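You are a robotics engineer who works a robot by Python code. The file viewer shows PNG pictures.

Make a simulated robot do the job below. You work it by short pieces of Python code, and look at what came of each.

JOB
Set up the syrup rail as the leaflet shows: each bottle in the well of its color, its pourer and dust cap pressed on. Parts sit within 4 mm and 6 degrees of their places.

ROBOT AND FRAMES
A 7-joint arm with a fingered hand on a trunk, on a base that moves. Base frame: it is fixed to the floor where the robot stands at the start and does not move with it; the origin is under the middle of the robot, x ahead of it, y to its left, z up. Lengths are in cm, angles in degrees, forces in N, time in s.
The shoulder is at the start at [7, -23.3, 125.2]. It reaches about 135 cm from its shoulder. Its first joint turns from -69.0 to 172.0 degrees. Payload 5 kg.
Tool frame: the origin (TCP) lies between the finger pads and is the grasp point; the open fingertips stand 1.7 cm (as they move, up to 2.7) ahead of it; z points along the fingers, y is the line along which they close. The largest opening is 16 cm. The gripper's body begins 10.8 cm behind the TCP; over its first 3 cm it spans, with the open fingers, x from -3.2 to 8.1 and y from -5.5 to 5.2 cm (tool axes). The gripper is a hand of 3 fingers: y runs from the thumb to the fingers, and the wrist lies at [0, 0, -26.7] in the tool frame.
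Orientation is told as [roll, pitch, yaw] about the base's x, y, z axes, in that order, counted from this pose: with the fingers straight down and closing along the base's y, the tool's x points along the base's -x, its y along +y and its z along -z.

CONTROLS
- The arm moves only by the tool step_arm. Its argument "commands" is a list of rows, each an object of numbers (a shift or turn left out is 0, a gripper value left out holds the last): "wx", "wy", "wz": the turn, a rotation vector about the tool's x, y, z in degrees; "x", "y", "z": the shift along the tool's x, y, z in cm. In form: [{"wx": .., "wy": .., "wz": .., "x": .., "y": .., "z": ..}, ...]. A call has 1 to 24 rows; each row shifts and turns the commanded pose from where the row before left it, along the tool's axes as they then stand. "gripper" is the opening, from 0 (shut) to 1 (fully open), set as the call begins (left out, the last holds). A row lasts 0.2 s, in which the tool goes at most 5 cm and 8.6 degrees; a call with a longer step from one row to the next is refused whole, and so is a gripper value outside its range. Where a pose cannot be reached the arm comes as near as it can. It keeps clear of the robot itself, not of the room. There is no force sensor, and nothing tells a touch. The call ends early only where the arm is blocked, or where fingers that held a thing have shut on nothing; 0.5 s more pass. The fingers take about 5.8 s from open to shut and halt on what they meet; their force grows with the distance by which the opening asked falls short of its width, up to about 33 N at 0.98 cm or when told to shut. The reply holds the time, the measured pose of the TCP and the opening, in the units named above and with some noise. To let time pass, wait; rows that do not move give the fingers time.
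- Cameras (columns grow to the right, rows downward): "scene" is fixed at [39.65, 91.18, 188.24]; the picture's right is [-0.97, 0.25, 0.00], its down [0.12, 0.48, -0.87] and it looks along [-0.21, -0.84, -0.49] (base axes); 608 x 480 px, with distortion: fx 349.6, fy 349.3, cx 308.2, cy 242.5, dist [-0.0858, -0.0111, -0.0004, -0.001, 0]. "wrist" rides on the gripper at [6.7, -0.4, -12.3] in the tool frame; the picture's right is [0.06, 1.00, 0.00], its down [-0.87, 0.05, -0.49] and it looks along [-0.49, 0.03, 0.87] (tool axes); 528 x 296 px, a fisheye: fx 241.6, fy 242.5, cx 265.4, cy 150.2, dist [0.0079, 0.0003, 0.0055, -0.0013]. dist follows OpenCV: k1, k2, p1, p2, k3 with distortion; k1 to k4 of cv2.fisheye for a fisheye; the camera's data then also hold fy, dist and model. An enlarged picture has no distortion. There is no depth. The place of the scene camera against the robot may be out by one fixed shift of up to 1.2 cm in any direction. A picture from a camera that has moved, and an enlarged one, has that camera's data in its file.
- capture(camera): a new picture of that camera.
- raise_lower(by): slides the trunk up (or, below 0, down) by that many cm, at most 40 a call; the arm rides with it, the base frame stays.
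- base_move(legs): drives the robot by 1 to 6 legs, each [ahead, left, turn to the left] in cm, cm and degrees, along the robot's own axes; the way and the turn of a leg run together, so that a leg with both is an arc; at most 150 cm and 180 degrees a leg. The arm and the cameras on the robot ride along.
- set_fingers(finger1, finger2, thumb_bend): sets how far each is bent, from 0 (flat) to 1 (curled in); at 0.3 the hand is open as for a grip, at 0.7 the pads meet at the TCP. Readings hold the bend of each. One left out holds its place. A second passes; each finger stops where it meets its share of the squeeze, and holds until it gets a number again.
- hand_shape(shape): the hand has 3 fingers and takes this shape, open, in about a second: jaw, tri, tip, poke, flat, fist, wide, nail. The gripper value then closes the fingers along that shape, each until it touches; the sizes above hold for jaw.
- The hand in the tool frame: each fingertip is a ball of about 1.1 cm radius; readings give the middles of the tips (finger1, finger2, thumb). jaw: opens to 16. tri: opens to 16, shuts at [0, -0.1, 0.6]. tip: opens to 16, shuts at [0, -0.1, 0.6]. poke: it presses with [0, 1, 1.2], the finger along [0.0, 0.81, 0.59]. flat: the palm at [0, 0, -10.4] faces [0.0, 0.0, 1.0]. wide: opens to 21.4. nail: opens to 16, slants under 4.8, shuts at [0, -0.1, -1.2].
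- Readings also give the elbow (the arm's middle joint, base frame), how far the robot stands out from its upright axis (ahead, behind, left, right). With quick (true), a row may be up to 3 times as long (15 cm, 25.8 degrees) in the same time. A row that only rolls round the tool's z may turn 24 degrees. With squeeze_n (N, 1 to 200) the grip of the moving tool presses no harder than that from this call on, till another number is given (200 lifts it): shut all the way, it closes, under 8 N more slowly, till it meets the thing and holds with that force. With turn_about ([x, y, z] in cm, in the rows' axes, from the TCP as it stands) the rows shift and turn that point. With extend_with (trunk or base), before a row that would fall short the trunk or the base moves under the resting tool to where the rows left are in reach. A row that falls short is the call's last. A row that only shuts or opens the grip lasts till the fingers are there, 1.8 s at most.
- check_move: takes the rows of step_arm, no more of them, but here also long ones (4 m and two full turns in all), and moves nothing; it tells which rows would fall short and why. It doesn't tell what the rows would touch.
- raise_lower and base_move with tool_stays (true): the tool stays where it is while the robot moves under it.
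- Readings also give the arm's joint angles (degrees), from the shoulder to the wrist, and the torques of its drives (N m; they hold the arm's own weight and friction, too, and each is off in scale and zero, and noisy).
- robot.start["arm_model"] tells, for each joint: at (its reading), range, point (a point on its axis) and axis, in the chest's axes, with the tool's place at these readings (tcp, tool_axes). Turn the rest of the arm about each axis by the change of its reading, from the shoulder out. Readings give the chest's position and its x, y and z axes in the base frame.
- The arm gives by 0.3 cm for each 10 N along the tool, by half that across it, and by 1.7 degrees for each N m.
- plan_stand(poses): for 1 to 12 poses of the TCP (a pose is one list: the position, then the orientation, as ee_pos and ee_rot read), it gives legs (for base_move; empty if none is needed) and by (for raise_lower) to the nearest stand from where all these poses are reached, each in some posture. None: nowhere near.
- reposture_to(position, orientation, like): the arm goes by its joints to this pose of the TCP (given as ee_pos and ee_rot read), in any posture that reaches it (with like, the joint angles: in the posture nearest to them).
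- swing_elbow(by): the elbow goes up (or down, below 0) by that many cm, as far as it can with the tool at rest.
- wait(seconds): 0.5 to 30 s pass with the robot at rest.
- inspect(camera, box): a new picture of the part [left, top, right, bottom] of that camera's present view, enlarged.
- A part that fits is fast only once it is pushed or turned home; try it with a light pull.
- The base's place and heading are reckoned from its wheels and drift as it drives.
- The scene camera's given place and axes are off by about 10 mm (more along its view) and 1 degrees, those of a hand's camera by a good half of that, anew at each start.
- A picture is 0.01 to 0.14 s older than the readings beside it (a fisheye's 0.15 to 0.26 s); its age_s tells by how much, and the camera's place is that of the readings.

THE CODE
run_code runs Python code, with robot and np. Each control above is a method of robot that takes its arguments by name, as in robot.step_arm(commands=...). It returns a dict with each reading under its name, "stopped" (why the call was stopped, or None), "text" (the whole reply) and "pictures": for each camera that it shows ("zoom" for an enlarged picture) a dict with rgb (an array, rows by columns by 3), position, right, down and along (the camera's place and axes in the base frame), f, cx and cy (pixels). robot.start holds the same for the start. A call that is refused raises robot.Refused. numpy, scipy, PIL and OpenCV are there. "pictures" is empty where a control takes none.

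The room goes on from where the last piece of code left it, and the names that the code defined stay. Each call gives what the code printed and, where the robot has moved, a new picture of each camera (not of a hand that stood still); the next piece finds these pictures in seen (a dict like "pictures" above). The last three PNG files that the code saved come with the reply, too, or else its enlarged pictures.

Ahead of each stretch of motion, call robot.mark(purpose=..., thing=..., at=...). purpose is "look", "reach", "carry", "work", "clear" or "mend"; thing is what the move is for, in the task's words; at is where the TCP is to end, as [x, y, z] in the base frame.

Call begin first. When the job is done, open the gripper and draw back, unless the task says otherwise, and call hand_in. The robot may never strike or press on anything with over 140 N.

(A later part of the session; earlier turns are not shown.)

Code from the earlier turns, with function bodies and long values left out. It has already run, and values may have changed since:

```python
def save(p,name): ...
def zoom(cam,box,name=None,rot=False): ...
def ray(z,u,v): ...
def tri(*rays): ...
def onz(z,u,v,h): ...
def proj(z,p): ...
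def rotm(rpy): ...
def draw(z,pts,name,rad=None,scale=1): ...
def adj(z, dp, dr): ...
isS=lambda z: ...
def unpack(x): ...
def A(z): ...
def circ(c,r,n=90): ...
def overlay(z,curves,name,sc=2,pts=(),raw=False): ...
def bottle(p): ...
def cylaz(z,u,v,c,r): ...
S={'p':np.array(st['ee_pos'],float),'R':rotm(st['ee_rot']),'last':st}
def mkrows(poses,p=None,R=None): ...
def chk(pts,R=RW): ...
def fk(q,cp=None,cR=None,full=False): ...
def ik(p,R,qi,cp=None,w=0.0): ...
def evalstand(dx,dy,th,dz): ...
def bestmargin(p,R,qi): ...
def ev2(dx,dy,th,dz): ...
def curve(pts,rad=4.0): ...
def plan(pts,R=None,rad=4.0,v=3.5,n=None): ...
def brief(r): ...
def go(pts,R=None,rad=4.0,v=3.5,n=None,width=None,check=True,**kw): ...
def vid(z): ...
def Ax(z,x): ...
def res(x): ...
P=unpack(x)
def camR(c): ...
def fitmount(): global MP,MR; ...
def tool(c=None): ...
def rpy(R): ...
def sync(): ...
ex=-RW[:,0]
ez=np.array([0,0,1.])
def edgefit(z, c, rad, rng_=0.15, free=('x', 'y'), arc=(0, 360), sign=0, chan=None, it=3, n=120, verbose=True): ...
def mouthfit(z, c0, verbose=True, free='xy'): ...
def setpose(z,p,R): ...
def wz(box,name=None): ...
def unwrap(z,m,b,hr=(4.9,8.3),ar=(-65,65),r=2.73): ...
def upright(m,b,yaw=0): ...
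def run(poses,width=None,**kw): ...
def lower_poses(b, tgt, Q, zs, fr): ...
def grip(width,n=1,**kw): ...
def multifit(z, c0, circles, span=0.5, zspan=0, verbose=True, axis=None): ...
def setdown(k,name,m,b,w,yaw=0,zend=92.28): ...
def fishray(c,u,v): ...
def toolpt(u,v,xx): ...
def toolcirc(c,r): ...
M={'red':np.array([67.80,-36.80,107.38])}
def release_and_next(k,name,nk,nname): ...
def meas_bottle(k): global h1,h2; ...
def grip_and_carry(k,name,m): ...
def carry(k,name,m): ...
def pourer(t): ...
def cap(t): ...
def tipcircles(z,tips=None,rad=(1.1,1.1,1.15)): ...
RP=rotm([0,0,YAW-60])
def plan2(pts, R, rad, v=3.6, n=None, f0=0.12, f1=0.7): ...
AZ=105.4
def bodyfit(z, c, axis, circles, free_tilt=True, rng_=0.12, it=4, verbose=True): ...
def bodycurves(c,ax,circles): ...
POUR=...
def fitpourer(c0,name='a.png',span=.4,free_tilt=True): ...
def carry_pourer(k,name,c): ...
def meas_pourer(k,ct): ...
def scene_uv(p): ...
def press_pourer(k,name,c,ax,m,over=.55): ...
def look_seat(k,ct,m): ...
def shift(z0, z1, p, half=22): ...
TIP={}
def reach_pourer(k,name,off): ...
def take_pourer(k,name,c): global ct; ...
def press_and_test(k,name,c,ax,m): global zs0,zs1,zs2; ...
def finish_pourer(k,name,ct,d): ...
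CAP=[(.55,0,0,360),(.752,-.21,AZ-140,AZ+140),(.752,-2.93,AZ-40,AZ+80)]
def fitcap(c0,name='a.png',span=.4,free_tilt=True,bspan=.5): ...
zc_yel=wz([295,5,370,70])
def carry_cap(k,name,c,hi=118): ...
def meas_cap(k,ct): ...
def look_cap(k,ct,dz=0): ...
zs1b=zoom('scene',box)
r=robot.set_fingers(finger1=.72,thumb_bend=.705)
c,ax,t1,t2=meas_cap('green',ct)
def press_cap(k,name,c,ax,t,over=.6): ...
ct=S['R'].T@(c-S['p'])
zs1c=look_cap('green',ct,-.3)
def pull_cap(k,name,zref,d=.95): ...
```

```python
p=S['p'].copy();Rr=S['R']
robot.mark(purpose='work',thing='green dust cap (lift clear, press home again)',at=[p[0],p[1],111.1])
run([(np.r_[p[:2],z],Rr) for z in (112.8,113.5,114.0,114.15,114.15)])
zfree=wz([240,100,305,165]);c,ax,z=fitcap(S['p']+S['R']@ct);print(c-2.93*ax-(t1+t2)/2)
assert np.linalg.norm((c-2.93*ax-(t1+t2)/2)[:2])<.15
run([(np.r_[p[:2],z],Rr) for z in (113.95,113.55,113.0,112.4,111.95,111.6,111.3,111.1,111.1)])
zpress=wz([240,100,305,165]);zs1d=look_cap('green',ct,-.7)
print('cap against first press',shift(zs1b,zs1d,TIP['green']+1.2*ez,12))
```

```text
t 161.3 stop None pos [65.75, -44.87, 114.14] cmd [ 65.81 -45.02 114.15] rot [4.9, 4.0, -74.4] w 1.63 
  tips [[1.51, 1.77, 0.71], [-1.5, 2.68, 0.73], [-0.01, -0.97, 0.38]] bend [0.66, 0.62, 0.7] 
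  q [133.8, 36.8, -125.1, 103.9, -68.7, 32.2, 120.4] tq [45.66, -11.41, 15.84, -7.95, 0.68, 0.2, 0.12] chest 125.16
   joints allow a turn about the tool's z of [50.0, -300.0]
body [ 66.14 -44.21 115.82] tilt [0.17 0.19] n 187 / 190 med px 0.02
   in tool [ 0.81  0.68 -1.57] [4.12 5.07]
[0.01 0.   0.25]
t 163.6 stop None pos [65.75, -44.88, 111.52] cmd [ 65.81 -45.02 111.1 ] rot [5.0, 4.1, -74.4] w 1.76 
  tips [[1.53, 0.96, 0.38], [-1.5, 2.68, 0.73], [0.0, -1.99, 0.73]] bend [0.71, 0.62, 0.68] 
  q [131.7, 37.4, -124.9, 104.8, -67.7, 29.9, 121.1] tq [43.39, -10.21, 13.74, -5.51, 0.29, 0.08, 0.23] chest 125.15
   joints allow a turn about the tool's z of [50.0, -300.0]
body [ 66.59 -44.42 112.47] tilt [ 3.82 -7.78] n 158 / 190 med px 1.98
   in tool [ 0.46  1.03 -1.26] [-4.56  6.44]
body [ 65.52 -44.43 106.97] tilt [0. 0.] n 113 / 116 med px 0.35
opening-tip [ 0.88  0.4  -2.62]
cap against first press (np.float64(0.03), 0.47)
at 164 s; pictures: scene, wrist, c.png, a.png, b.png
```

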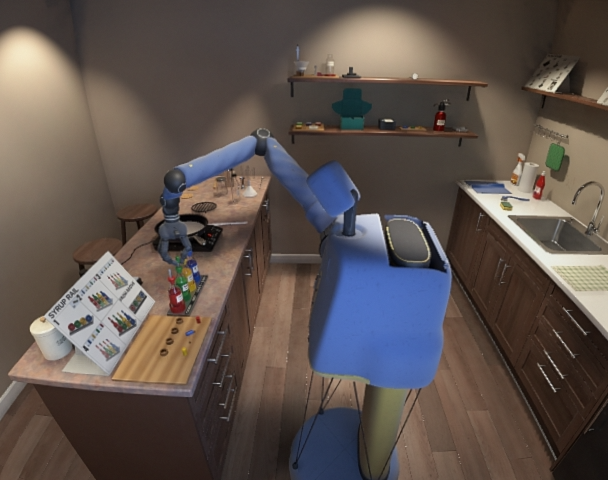

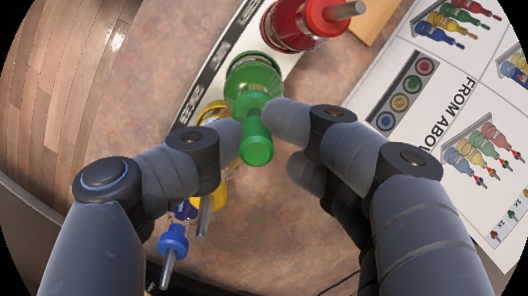

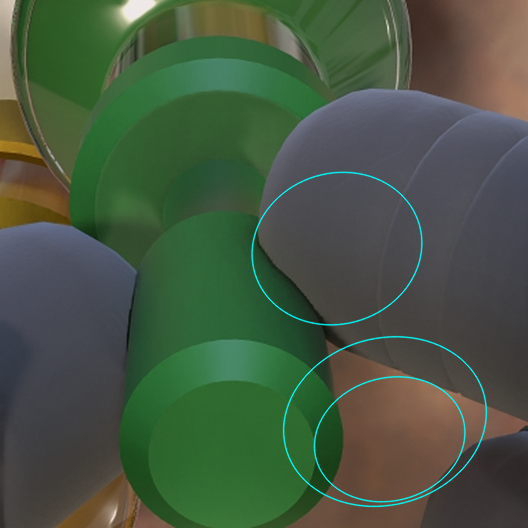

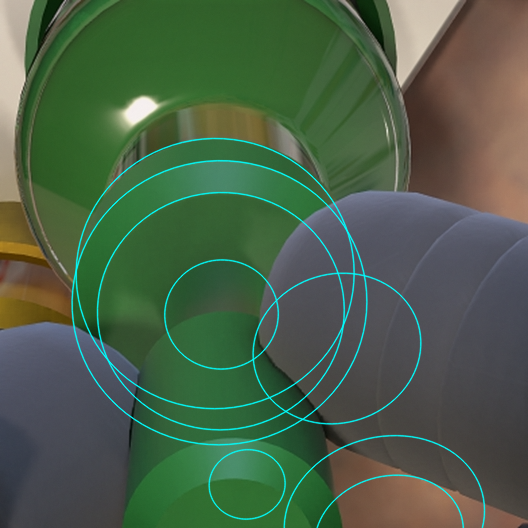

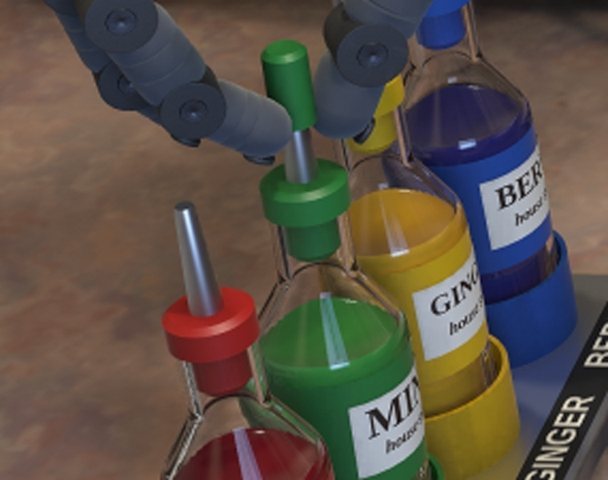

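```python
robot.mark(purpose='mend',thing='green dust cap (ease the pinch)',at=S['p'].tolist())
grip(3.6,n=2)
def fit_assembly(k,name='a.png',box=[222,75,322,185],ztop=113.7):
    z=wz(box);c0=TIP[k].copy();c0[2]=ztop
    c=multifit(z,c0,CAP[:2],span=.6,zspan=.4,verbose=False);c,ax=bodyfit(z,c,ez,CAP,rng_=.06)
    PV=[(1.445,1.01,AZ-100,AZ+100),(1.195,1.22,AZ-100,AZ+100),(1.445,0,AZ-60,AZ+70),(.55,1.22,AZ-70,AZ+70)]
    pc=multifit(z,c-6.35*ez,PV,span=.3,verbose=False);pc,_=bodyfit(z,pc,ez,PV,free_tilt=False,rng_=.06)
    overlay(z,bodycurves(c,ax,CAP)+bodycurves(pc,ez,PV),name,sc=1);print('cap top over collar top',c-pc-1.22*ez,'in tool',S['R'].T@(c-S['p']));return c,ax,pc
c,ax,pc=fit_assembly('green')
u,v=scene_uv(M['green']-1*ez);zs3=zoom('scene',[u-22,v-18,u+22,v+18],'b.png')
print('cap against first press',shift(zs1b,zs3,TIP['green']+1.2*ez,12),'collar',shift(zs1b,zs3,M['green']+.5*ez-1.4*ex,14))
u,v=scene_uv(M['green']+3*ez);zs=zoom('scene',[u-14,v-11,u+14,v+11])
pcs=multifit(zs,pc,[(1.445,0,AZ-80,AZ+80),(1.445,1.01,AZ-130,AZ+130),(1.195,1.22,AZ-130,AZ+130)],span=.6)
cs_=multifit(zs,pcs+6.37*ez,[(.752,-2.93,AZ-70,AZ+70),(.752,-.21,AZ-110,AZ+110),(.55,0,0,360)],span=.4)
o,d=A(zs)['position'],cs_-A(zs)['position'];print('scene: cap top over collar top',(o+d*(pcs[1]-o[1])/d[1])-pcs-1.22*ez)
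overlay(zs,bodycurves(pcs,ez,POUR[:3])+bodycurves(cs_,ez,CAP),'c.png')
```

```text
t 165.2 stop None pos [65.56, -44.83, 111.29] cmd [ 65.81 -45.02 111.1 ] rot [4.9, 4.0, -74.4] w 3.66 
  tips [[1.45, 2.93, 0.66], [-1.57, 2.89, 0.74], [-0.04, -2.99, 0.58]] bend [0.61, 0.61, 0.61] 
  q [131.6, 37.4, -124.9, 105.0, -67.7, 29.7, 121.2] tq [46.84, -10.89, 15.63, -7.2, 0.72, 0.21, 0.2] chest 125.16
   joints allow a turn about the tool's z of [50.0, -300.0]
body [ 66.13 -44.17 113.62] tilt [-0.15  0.09] n 188 / 190 med px 0.19
body [ 66.13 -44.15 107.35] tilt [0. 0.] n 164 / 168 med px 0.15
cap top over collar top [ 0.   -0.02  5.04] in tool [ 0.91  0.75 -2.4 ]
cap against first press (np.float64(-0.08), 0.99) collar (np.float64(0.03), 1.0)
multifit [ 66.11 -44.2  107.35] score 0.763
multifit [ 66.09 -44.13 113.72] score 0.902
scene: cap top over collar top [-0.01  0.    5.11]
at 165 s; pictures: scene, wrist, a.png, b.png, c.png
```

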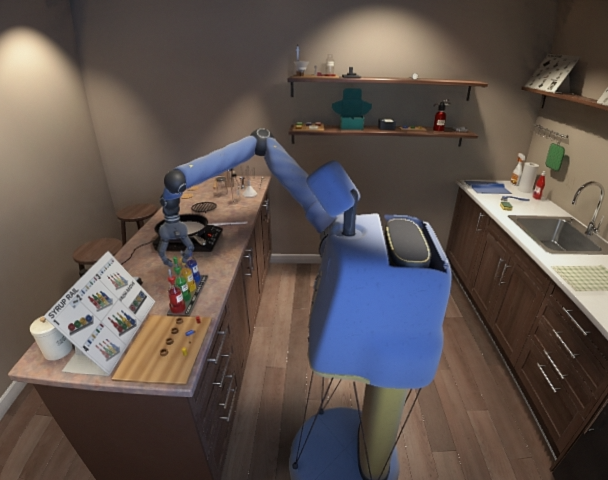

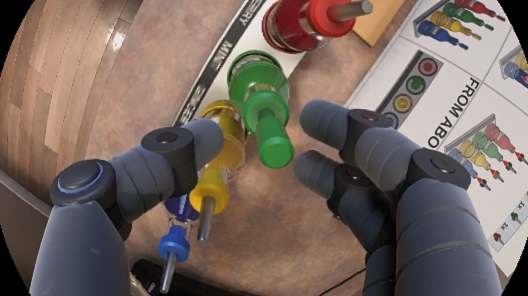

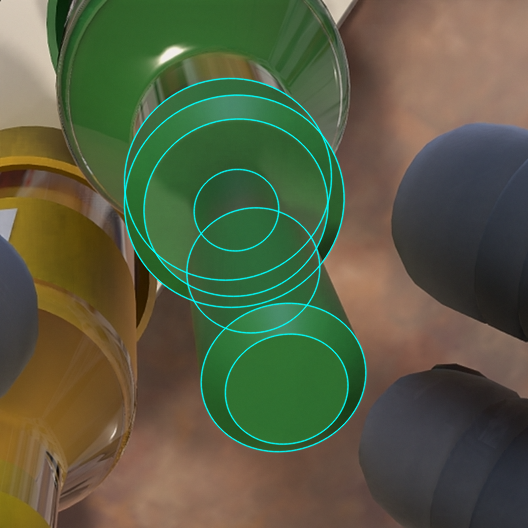

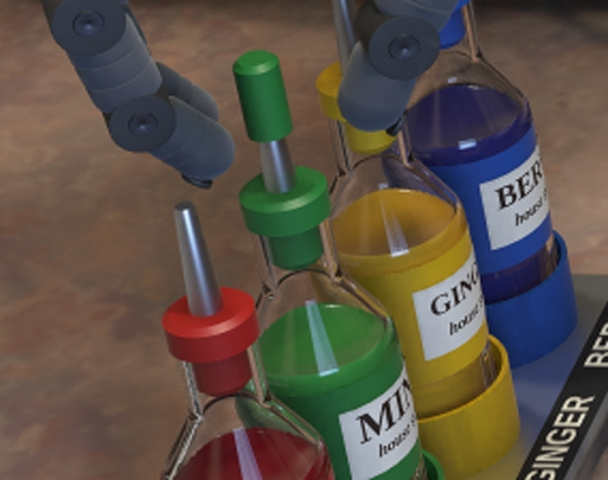

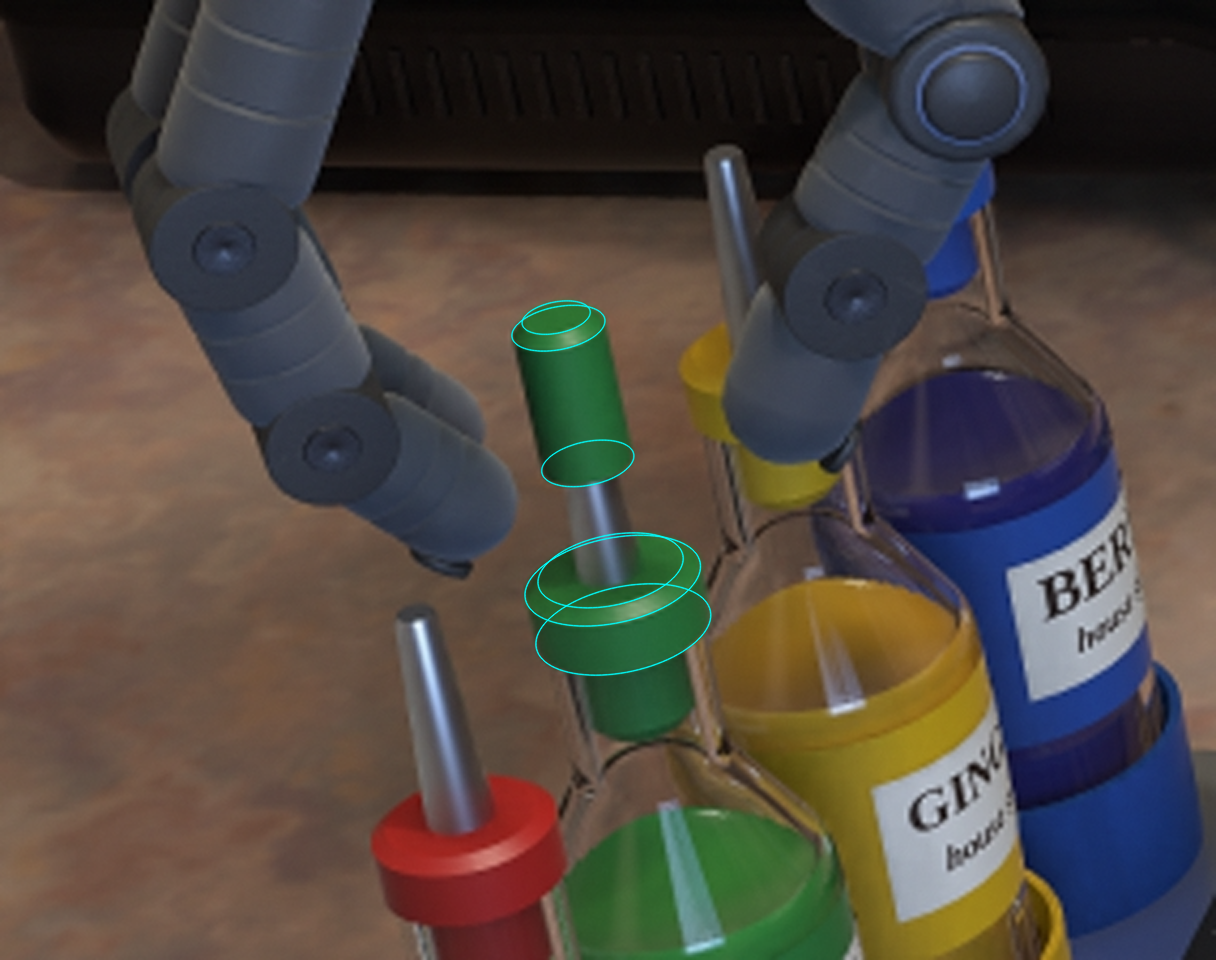

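```python
PIN=np.array([.77,-.03,-.8])
g=c-RP@PIN
robot.mark(purpose='work',thing='green dust cap (light pull)',at=(g+.45*ez).tolist())
go([g],RP,n=4)
r=robot.set_fingers(finger1=.695,thumb_bend=.69);S['last']=r;brief(r)
c,ax,z=fitcap(c);ct=S['R'].T@(c-S['p'])
u,v=scene_uv(M['green']-1*ez);zs4=zoom('scene',[u-22,v-18,u+22,v+18])
pull_cap('green','green dust cap',zs4,.45)
```

```text
t 166.5 stop None pos [66.43, -44.82, 112.94] cmd [ 66.37 -44.9  112.82] rot [0.3, 0.1, -74.4] w 3.61 
  tips [[1.49, 2.82, 0.62], [-1.57, 2.89, 0.74], [-0.04, -2.99, 0.58]] bend [0.61, 0.61, 0.61] 
  q [133.2, 32.0, -126.8, 101.9, -71.7, 32.1, 119.6] tq [47.3, -8.23, 14.83, -7.63, 0.26, 0.18, 0.11] chest 125.03
   joints allow a turn about the tool's z of [50.0, -290.0]
t 167.8 stop None pos [66.44, -44.8, 112.95] cmd [ 66.37 -44.9  112.82] rot [0.3, 0.1, -74.4] w 1.68 
  tips [[1.49, 1.37, 0.7], [-1.57, 2.89, 0.74], [-0.01, -1.51, 0.42]] bend [0.68, 0.61, 0.69] 
  q [133.2, 32.0, -126.8, 101.8, -71.7, 32.2, 119.6] tq [47.86, -8.49, 14.08, -7.84, 0.54, 0.03, 0.17] chest 125.03
body [ 66.18 -44.09 113.6 ] tilt [0.36 0.32] n 188 / 190 med px 0.02
   in tool [ 0.84  0.04 -0.78] [0.22 0.43]
t 169.0 stop None pos [66.13, -44.78, 113.18] cmd [ 66.37 -44.9  113.27] rot [0.4, 0.0, -74.4] w 1.69 
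  tips [[1.5, 1.14, 0.55], [-1.57, 2.89, 0.74], [-0.01, -1.66, 0.45]] bend [0.7, 0.61, 0.67] 
  q [133.4, 32.1, -126.6, 102.0, -71.9, 32.2, 119.6] tq [49.23, -8.56, 16.11, -9.0, 0.39, 0.09, 0.18] chest 125.03
   joints allow a turn about the tool's z of [50.0, -290.0]
body [ 65.95 -44.16 114.22] tilt [0.42 0.22] n 189 / 190 med px 0.25
   in tool [ 0.83 -0.2  -0.96] [0.1  0.46]
body [ 65.91 -44.14 107.94] tilt [0. 0.] n 112 / 116 med px 0.18
opening-tip [ 0.02 -0.02 -1.87]
label rise (np.float64(0.51), 0.98) collar rise (np.float64(0.42), 0.95) cap rise (np.float64(0.49), 1.0)
at 169 s; pictures: scene, wrist, c.png, a.png, b.png
```

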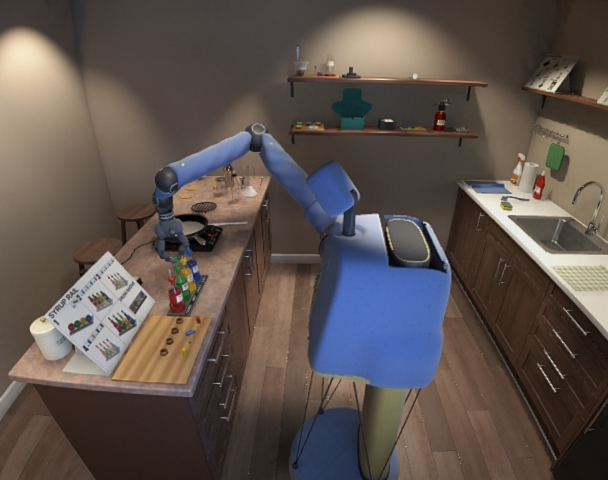

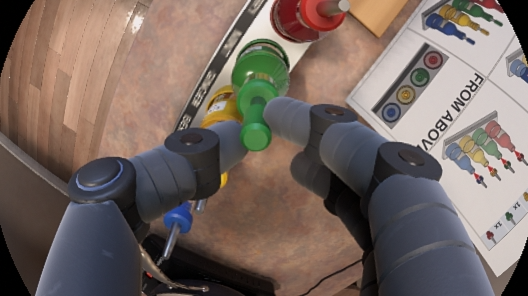

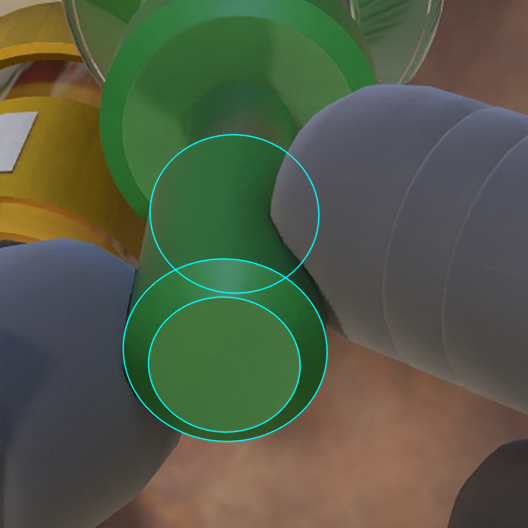

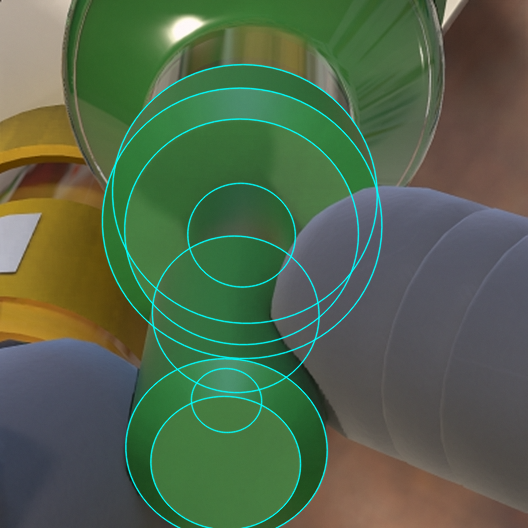

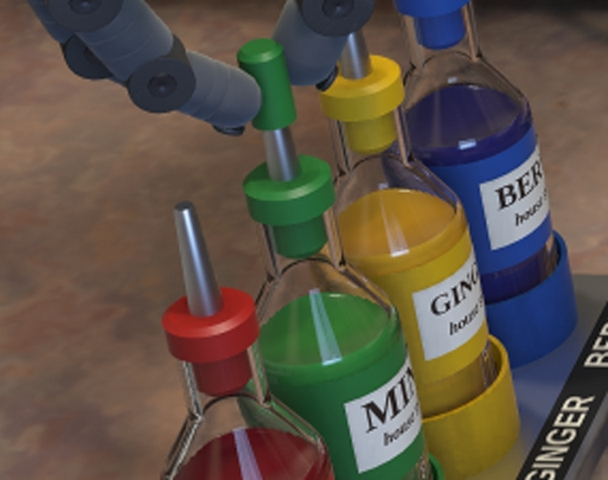

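```python
PIN=np.array([.77,0.0,-.4])
def finish_cap(k,name,d):
    robot.mark(purpose='work',thing=name,at=(S['p']-d*ez).tolist())
    go([S['p']-d*ez],n=3,check=False)
    robot.mark(purpose='clear',thing=name,at=S['p'].tolist())
    grip(3.2)
    return fit_assembly(k,'c.png',box=[215,65,315,170])
def reach_cap(name,cc):
    g=cc-RP@PIN
    robot.mark(purpose='reach',thing=name,at=g.tolist())
    p=S['p'];pts=[[p[0],p[1],118],[g[0],g[1],117.5],g];rad=[2.2,min(9,abs(g[1]+32))]
    poses=plan(pts,RP,rad,v=3.7)
    if len(poses)>23: poses=plan(pts,RP,rad,n=23)
    poses.append(poses[-1])
    c_=robot.check_move(commands=mkrows(poses));assert 'every row' in c_['text'],c_['text']
    run(poses)
    return fitcap(cc,free_tilt=False)[0]
finish_cap('green','green dust cap',.62)
cy=multifit(zc_yel,P['c_yel']+[.15,-.1,-.15],CAP[:2],span=.5);print(P['c_yel']+[.1,-.15,-.04])
c=reach_cap('yellow dust cap',P['c_yel']+[.1,-.15,-.04])
```

```text
t 170.0 stop None pos [66.08, -44.81, 112.78] cmd [ 66.37 -44.9  112.65] rot [0.4, 0.0, -74.4] w 1.68 
  tips [[1.5, 1.14, 0.55], [-1.57, 2.89, 0.74], [-0.05, -1.61, 0.32]] bend [0.7, 0.61, 0.67] 
  q [132.9, 32.2, -126.5, 102.2, -71.7, 31.8, 119.8] tq [48.18, -8.39, 14.09, -7.69, 0.26, 0.36, 0.13] chest 125.04
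   joints allow a turn about the tool's z of [50.0, -290.0]
t 171.4 stop None pos [66.07, -44.82, 112.76] cmd [ 66.37 -44.9  112.65] rot [0.3, 0.1, -74.4] w 3.4 
  tips [[1.54, 2.7, 0.68], [-1.54, 2.77, 0.62], [-0.03, -2.79, 0.44]] bend [0.62, 0.62, 0.62] 
  q [132.9, 32.2, -126.6, 102.1, -71.8, 31.8, 119.8] tq [47.74, -8.56, 15.09, -8.37, 0.43, 0.18, 0.18] chest 125.03
   joints allow a turn about the tool's z of [50.0, -290.0]
body [ 66.01 -44.16 113.69] tilt [0.11 0.18] n 189 / 190 med px 0.20
body [ 66.   -44.14 107.42] tilt [0. 0.] n 165 / 168 med px 0.15
cap top over collar top [ 0.01 -0.02  5.05] in tool [ 0.81 -0.15 -1.04]
multifit [63.18 -8.83 95.04] score 0.834
[63.17 -8.83 95.15]
t 176.4 stop None pos [63.25, -9.55, 94.85] cmd [63.37 -9.57 94.75] rot [0.2, 0.1, -74.4] w 3.3 
  tips [[1.54, 2.7, 0.68], [-1.55, 2.61, 0.66], [-0.03, -2.79, 0.44]] bend [0.62, 0.62, 0.62] 
  q [116.8, 8.3, -115.0, 111.6, -61.3, 17.0, 158.0] tq [50.56, 5.23, 15.42, -4.87, 0.49, -0.02, 0.2] chest 125.17
   joints allow a turn about the tool's z of [20.0, -340.0]
body [63.28 -8.84 95.09] tilt [0. 0.] n 190 / 190 med px 0.25
   in tool [ 0.73  0.11 -0.34] [-0.  0.]
at 176 s; pictures: scene, wrist, c.png, a.png
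```

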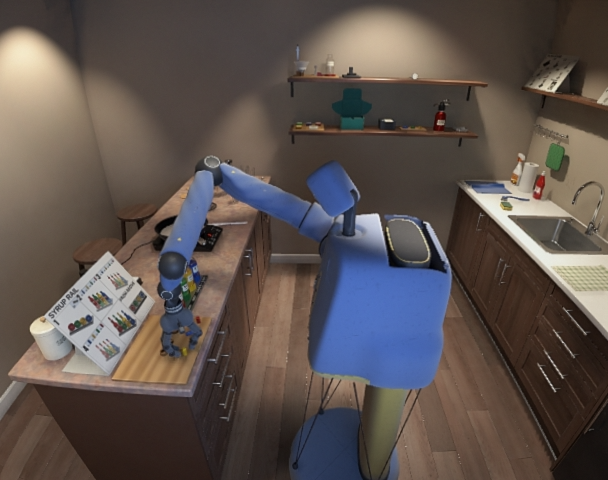

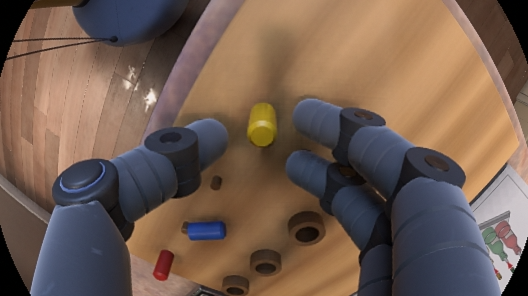

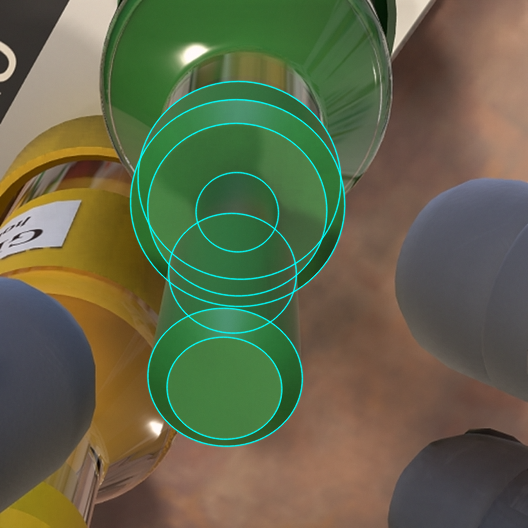

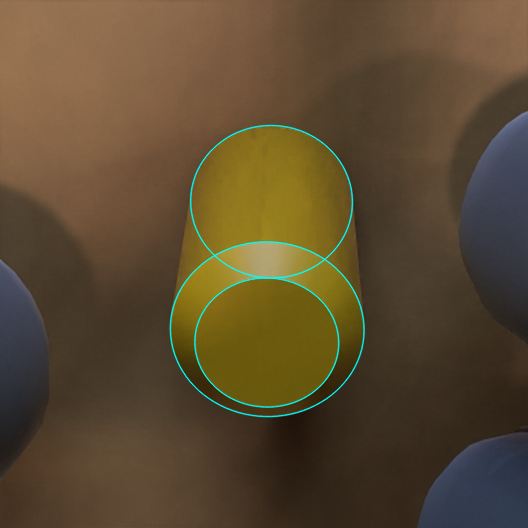

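```python
r=robot.set_fingers(finger1=.71,thumb_bend=.70);S['last']=r;brief(r)
c,ax,z=fitcap(c);ct=S['R'].T@(c-S['p'])
assert abs(ct[0]-.75)<.3 and ax[2]>np.cos(np.radians(7))
carry_cap('yel','yellow dust cap',c,hi=118.6)
c,ax,t1,t2=meas_cap('yel',ct)
```

```text
t 177.5 stop None pos [63.2, -9.59, 94.82] cmd [63.37 -9.57 94.75] rot [0.3, 0.1, -74.4] w 1.59 
  tips [[1.51, 1.32, 0.74], [-1.55, 2.61, 0.66], [0.0, -1.43, 0.6]] bend [0.69, 0.62, 0.7] 
  q [116.8, 8.4, -114.9, 111.6, -61.3, 17.0, 158.0] tq [49.11, 4.45, 13.93, -4.31, 0.27, -0.01, 0.12] chest 125.17
body [63.14 -8.91 95.23] tilt [-0.33 -0.39] n 182 / 190 med px 0.02
   in tool [ 0.69 -0.04 -0.48] [-0.29 -0.42]
t 182.5 stop None pos [63.99, -51.9, 116.45] cmd [ 64.28 -51.92 116.3 ] rot [0.0, -0.1, -74.5] w 1.59 
  tips [[1.53, 1.35, 0.75], [-1.55, 2.61, 0.66], [-0.03, -1.31, 0.5]] bend [0.68, 0.62, 0.7] 
  q [136.9, 35.8, -130.0, 99.5, -75.4, 34.1, 111.1] tq [45.96, -11.76, 14.86, -8.19, 0.32, -0.02, 0.15] chest 125.14
   joints allow a turn about the tool's z of [60.0, -280.0]
body [ 64.25 -51.17 116.85] tilt [2.56 3.15] n 182 / 190 med px 0.26
   in tool [ 0.74  0.17 -0.55] [2.35 3.3 ]
fixed z [ 64.14 -51.35 107.36]
body [ 64.14 -51.37 107.27] tilt [0. 0.] n 131 / 132 med px 0.15
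opening-tip [-0.02  0.02  1.34] [-0.02  0.04  1.43]
at 183 s; pictures: scene, wrist, c.png, a.png, b.png
```

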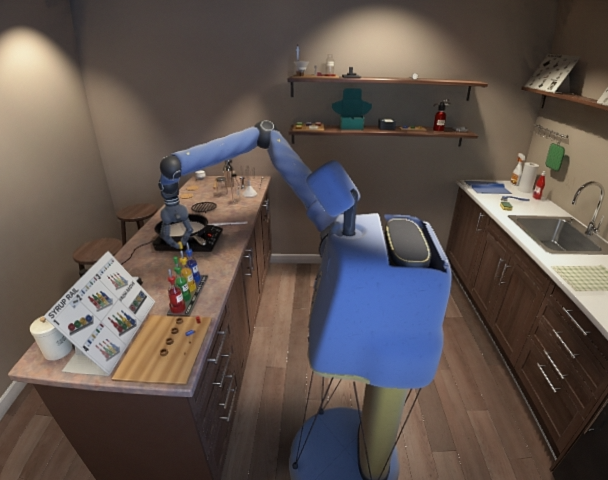

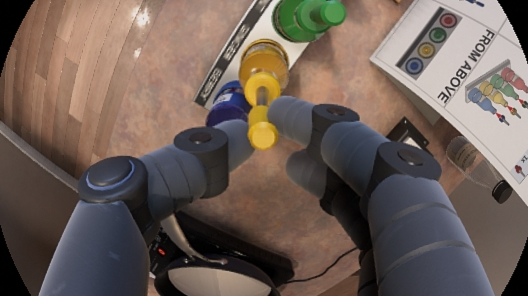

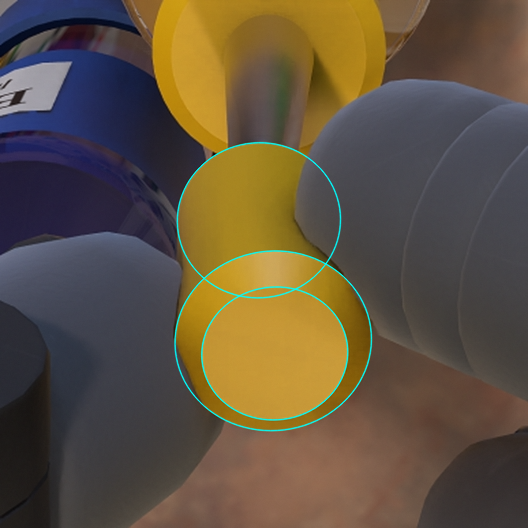

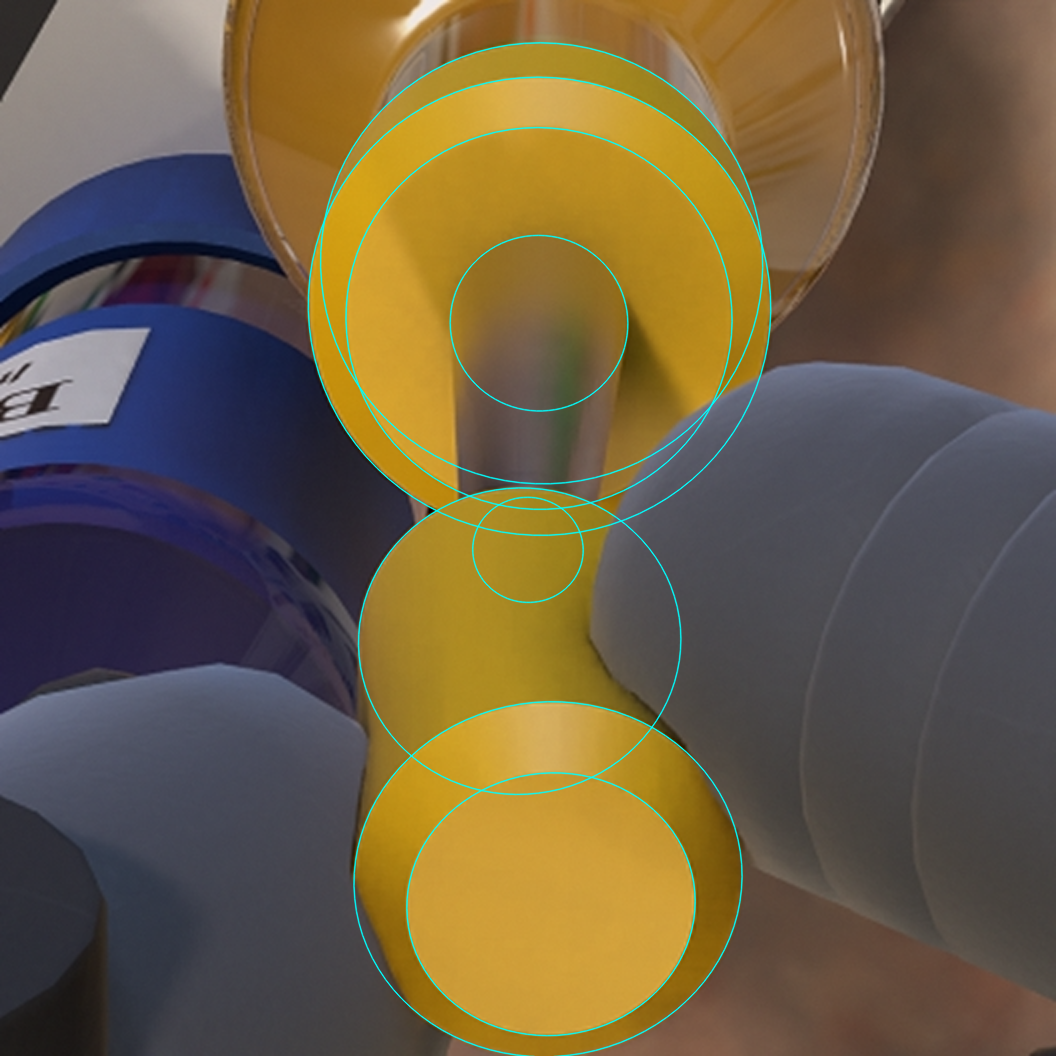

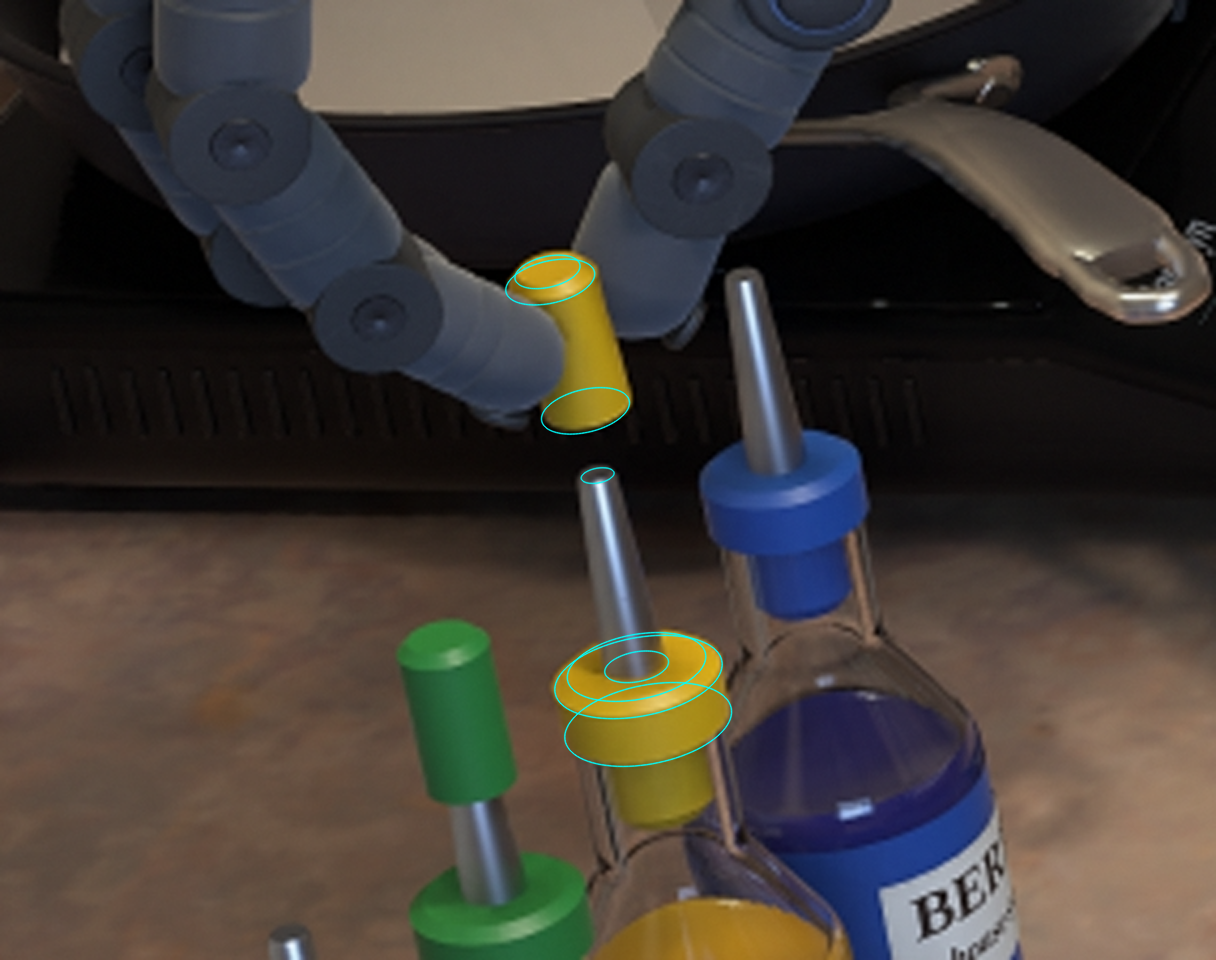

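```python
def scene_depth(k,name='b.png'):
    u,v=scene_uv(M[k]+3*ez);zs=zoom('scene',[u-14,v-11,u+14,v+11]);pc=TIP[k].copy();pc[2]=107.36
    pcs=multifit(zs,pc,[(1.445,0,AZ-80,AZ+80),(1.445,1.01,AZ-130,AZ+130),(1.195,1.22,AZ-130,AZ+130)],span=.72,verbose=False)
    cs_=multifit(zs,pcs+6.37*ez,[(.752,-2.93,AZ-20,AZ+70),(.752,-.21,AZ-60,AZ+110),(.55,0,0,360)],span=.4,verbose=False)
    o,d=A(zs)['position'],cs_-A(zs)['position'];print('scene: collar',pcs,'cap top over collar top',(o+d*(pcs[1]-o[1])/d[1])-pcs-1.22*ez)
    overlay(zs,bodycurves(pcs,ez,POUR[:3])+bodycurves(cs_,ez,CAP),name,sc=1)
ct=S['R'].T@(c-S['p'])
u,v=scene_uv(M['yel']-1*ez);zs0=zoom('scene',[u-22,v-18,u+22,v+18])
press_cap('yel','yellow dust cap',c,ax,(t1+t2)/2,over=.95)
c,ax,pc=fit_assembly('yel','a.png',box=[215,65,315,170],ztop=113.2);ct=S['R'].T@(c-S['p'])
zs1=zoom('scene',[u-22,v-18,u+22,v+18],'c.png');scene_depth('yel')
```

```text
t 185.2 stop None pos [64.06, -51.93, 112.77] cmd [ 64.2  -52.09 112.2 ] rot [3.7, 2.6, -74.3] w 1.59 
  tips [[1.52, 1.07, 0.51], [-1.55, 2.61, 0.66], [-0.01, -1.59, 0.63]] bend [0.7, 0.62, 0.69] 
  q [134.6, 39.8, -129.3, 102.1, -70.7, 31.2, 113.2] tq [38.12, -12.56, 10.43, -4.46, -0.19, 0.17, 0.06] chest 125.06
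   joints allow a turn about the tool's z of [60.0, -290.0]
body [ 64.06 -51.47 113.21] tilt [-0.34  0.22] n 189 / 190 med px 0.20
body [ 64.08 -51.46 106.91] tilt [0. 0.] n 160 / 168 med px 0.28
cap top over collar top [-0.02 -0.    5.08] in tool [ 0.68  0.09 -0.98]
scene: collar [ 64.04 -51.49 107.36] cap top over collar top [-0.04  0.    5.13]
at 185 s; pictures: scene, wrist, a.png, c.png, b.png
```

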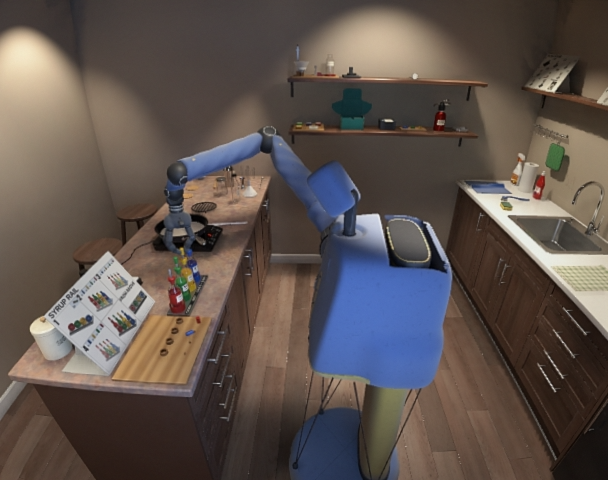

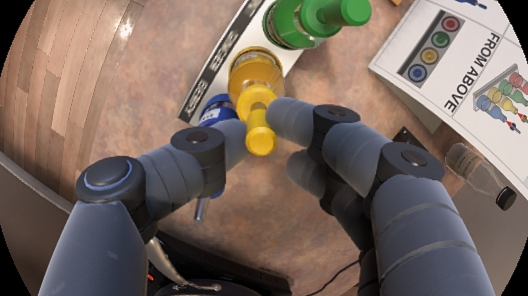

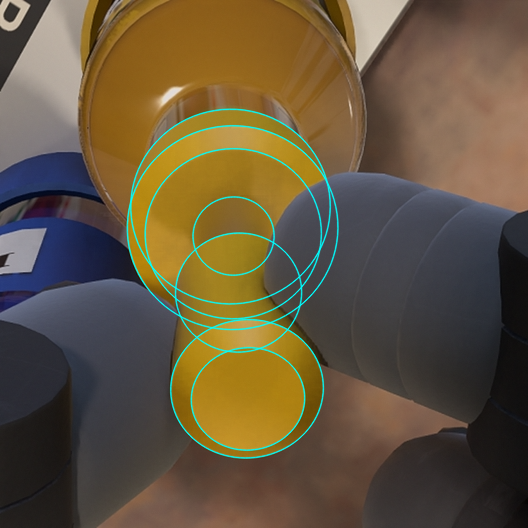

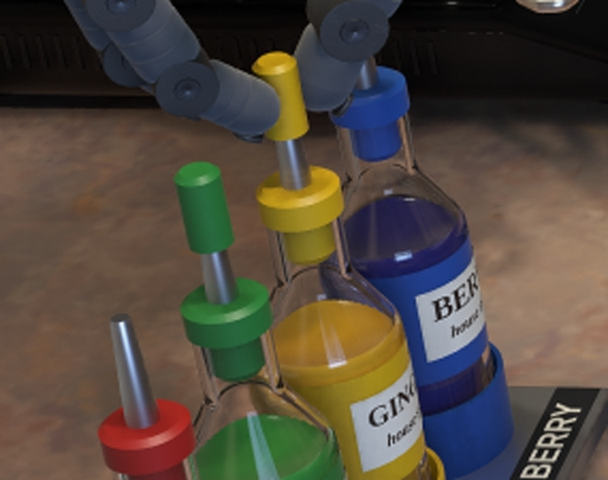

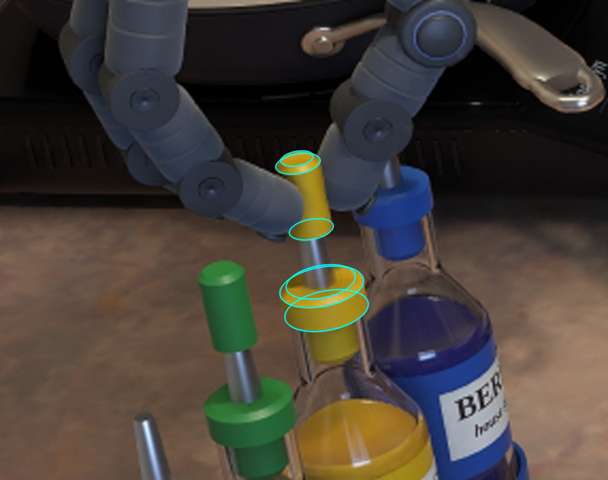

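```python
pull_cap('yel','yellow dust cap',zs1,.95)
```

```text
t 186.2 stop None pos [64.08, -52.04, 113.0] cmd [ 64.2  -52.09 113.15] rot [3.3, 2.5, -74.4] w 1.58 
  tips [[1.52, 1.07, 0.51], [-1.55, 2.61, 0.66], [-0.01, -1.59, 0.63]] bend [0.7, 0.62, 0.7] 
  q [134.9, 39.8, -129.1, 102.2, -71.2, 31.3, 113.1] tq [49.53, -13.74, 17.2, -8.05, 0.68, 0.15, 0.17] chest 125.07
   joints allow a turn about the tool's z of [60.0, -290.0]
body [ 63.99 -51.53 113.97] tilt [-0.56 -0.4 ] n 188 / 190 med px 0.27
   in tool [ 0.63 -0.01 -0.8 ] [2.11 2.66]
body [ 64.04 -51.45 107.67] tilt [0. 0.] n 115 / 116 med px 0.19
opening-tip [-0.02 -0.06 -1.85]
label rise (np.float64(0.03), 0.98) collar rise (np.float64(0.12), 1.0) cap rise (np.float64(0.17), 1.0)
at 186 s; pictures: scene, wrist, c.png, a.png, b.png
```

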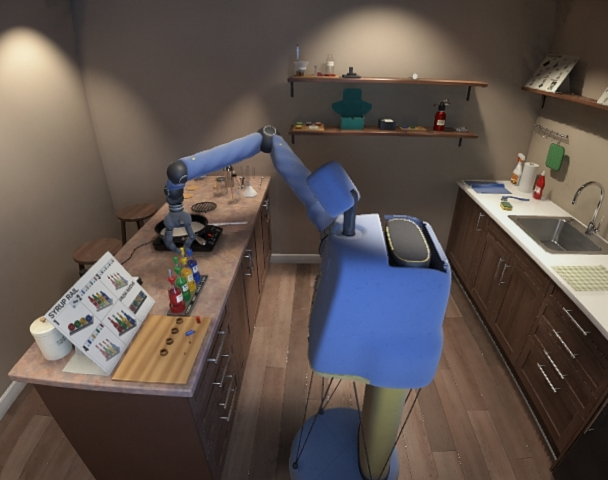

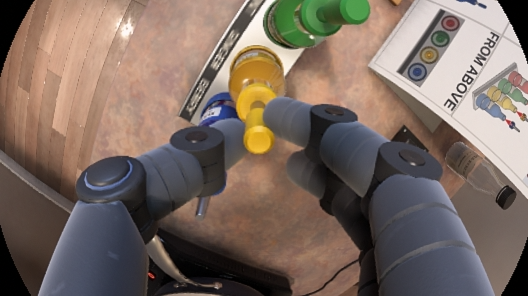

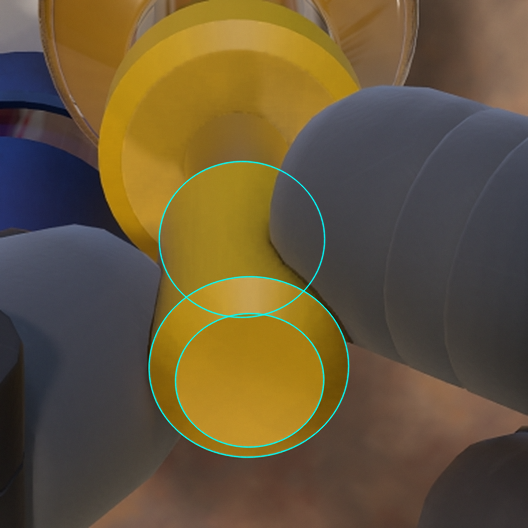

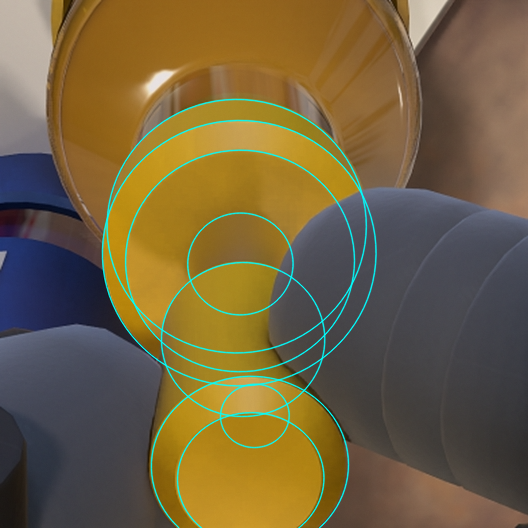

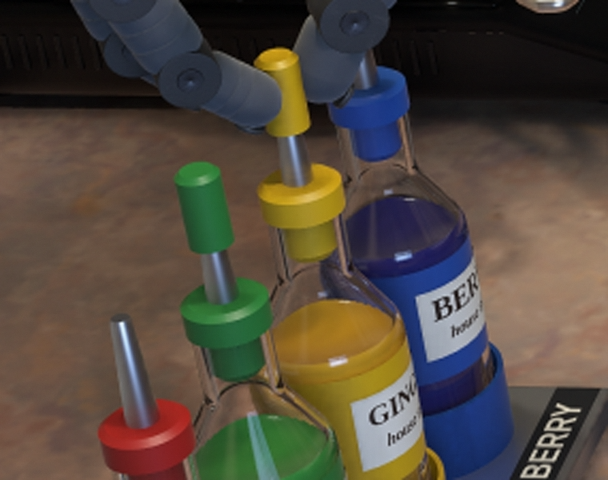

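```python
pull_cap('yel','yellow dust cap',zs1,.3)
```

```text
t 187.5 stop None pos [64.06, -52.04, 113.6] cmd [ 64.2  -52.09 113.45] rot [3.5, 2.5, -74.4] w 1.58 
  tips [[1.52, 1.07, 0.51], [-1.55, 2.61, 0.66], [-0.01, -1.59, 0.63]] bend [0.7, 0.62, 0.7] 
  q [135.1, 39.7, -129.0, 101.9, -71.5, 31.5, 113.0] tq [49.14, -14.06, 16.74, -8.53, 0.68, 0.24, 0.11] chest 125.09
   joints allow a turn about the tool's z of [60.0, -290.0]
body [ 63.97 -51.55 114.25] tilt [-0.63 -1.11] n 188 / 190 med px 0.25
   in tool [ 0.61 -0.03 -0.78] [1.45 2.4 ]
body [ 64.02 -51.43 107.95] tilt [0. 0.] n 116 / 116 med px 0.33
opening-tip [-0.01 -0.06 -1.84]
label rise (np.float64(0.43), 0.98) collar rise (np.float64(0.5), 0.97) cap rise (np.float64(0.56), 1.0)
at 187 s; pictures: scene, wrist, c.png, a.png, b.png
```

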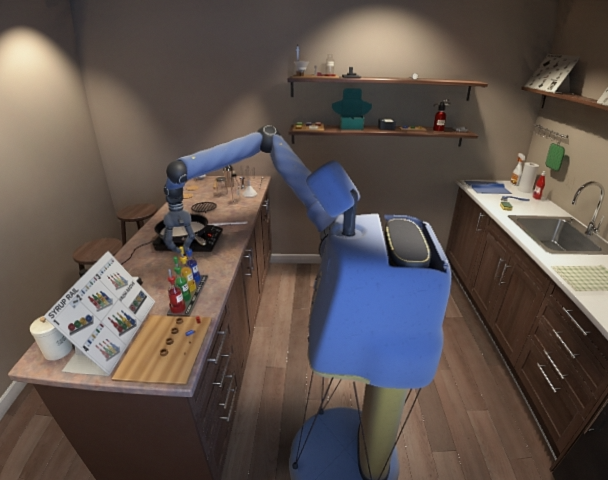

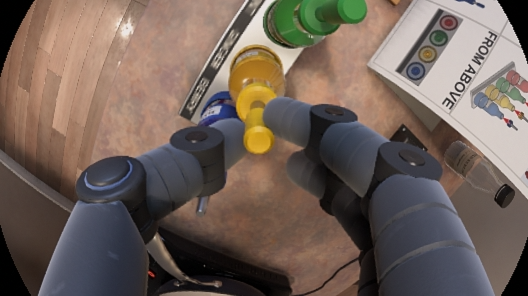

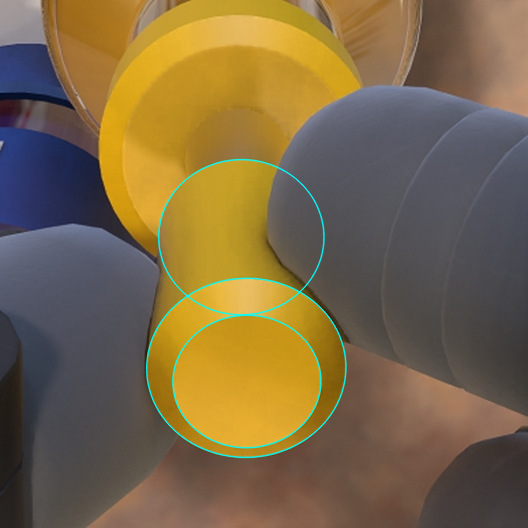

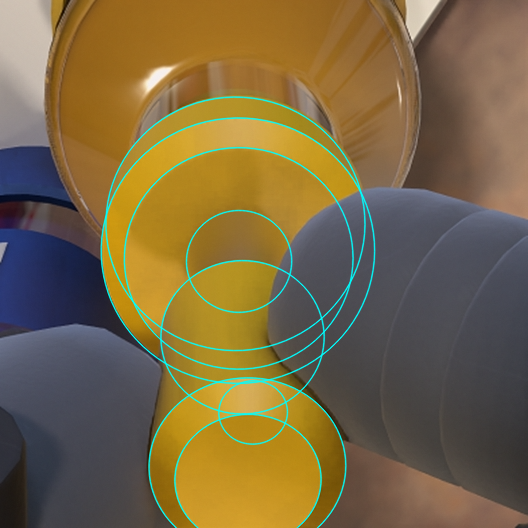

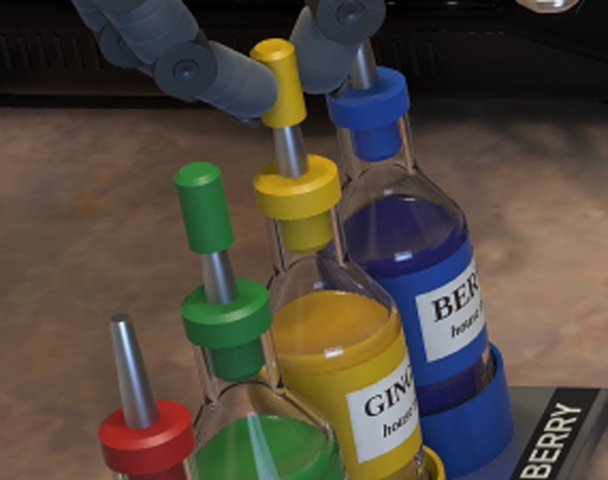

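```python
finish_cap('yel','yellow dust cap',.6)
c=reach_cap('red dust cap',P['c_red']+[.15,-.15,-.04])
```

```text
t 188.4 stop None pos [64.23, -51.96, 112.96] cmd [ 64.2  -52.09 112.85] rot [3.5, 2.5, -74.4] w 1.58 
  tips [[1.52, 1.07, 0.51], [-1.55, 2.61, 0.66], [-0.01, -1.59, 0.63]] bend [0.7, 0.62, 0.7] 
  q [134.6, 39.8, -128.9, 102.0, -71.3, 31.1, 113.1] tq [46.75, -13.3, 16.26, -8.63, 0.75, 0.08, 0.05] chest 125.1
   joints allow a turn about the tool's z of [60.0, -290.0]
t 189.1 stop None pos [64.25, -51.96, 113.01] cmd [ 64.2  -52.09 112.85] rot [3.5, 2.5, -74.3] w 1.28 
  tips [[1.47, 1.35, 0.63], [-1.56, 2.82, 0.64], [-0.09, -1.82, 0.66]] bend [0.69, 0.61, 0.68] 
  q [134.6, 39.8, -128.9, 102.0, -71.3, 31.2, 113.0] tq [45.37, -12.57, 15.0, -7.23, 0.49, 0.06, 0.24] chest 125.1
   joints allow a turn about the tool's z of [60.0, -290.0]
body [ 63.94 -51.55 113.62] tilt [-0.52 -0.94] n 187 / 190 med px 0.19
body [ 63.97 -51.42 107.39] tilt [0. 0.] n 157 / 168 med px 0.27
cap top over collar top [-0.04 -0.12  5.01] in tool [ 0.62 -0.06 -0.75]
t 193.6 stop None pos [58.96, -26.38, 94.9] cmd [ 59.04 -26.47  94.75] rot [0.2, 0.2, -74.6] w 3.22 
  tips [[1.54, 2.69, 0.6], [-1.48, 2.66, 0.78], [-0.04, -2.8, 0.45]] bend [0.62, 0.62, 0.62] 
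  q [119.7, 25.0, -121.0, 120.0, -61.7, 14.4, 147.8] tq [48.85, -1.42, 15.07, -3.24, 0.42, 0.05, 0.19] chest 125.21
   joints allow a turn about the tool's z of [20.0, -320.0]
body [ 58.84 -25.68  94.94] tilt [0. 0.] n 190 / 190 med px 0.26
   in tool [ 0.81  0.02 -0.19] [0. 0.]
at 194 s; pictures: scene, wrist, c.png, a.png
```

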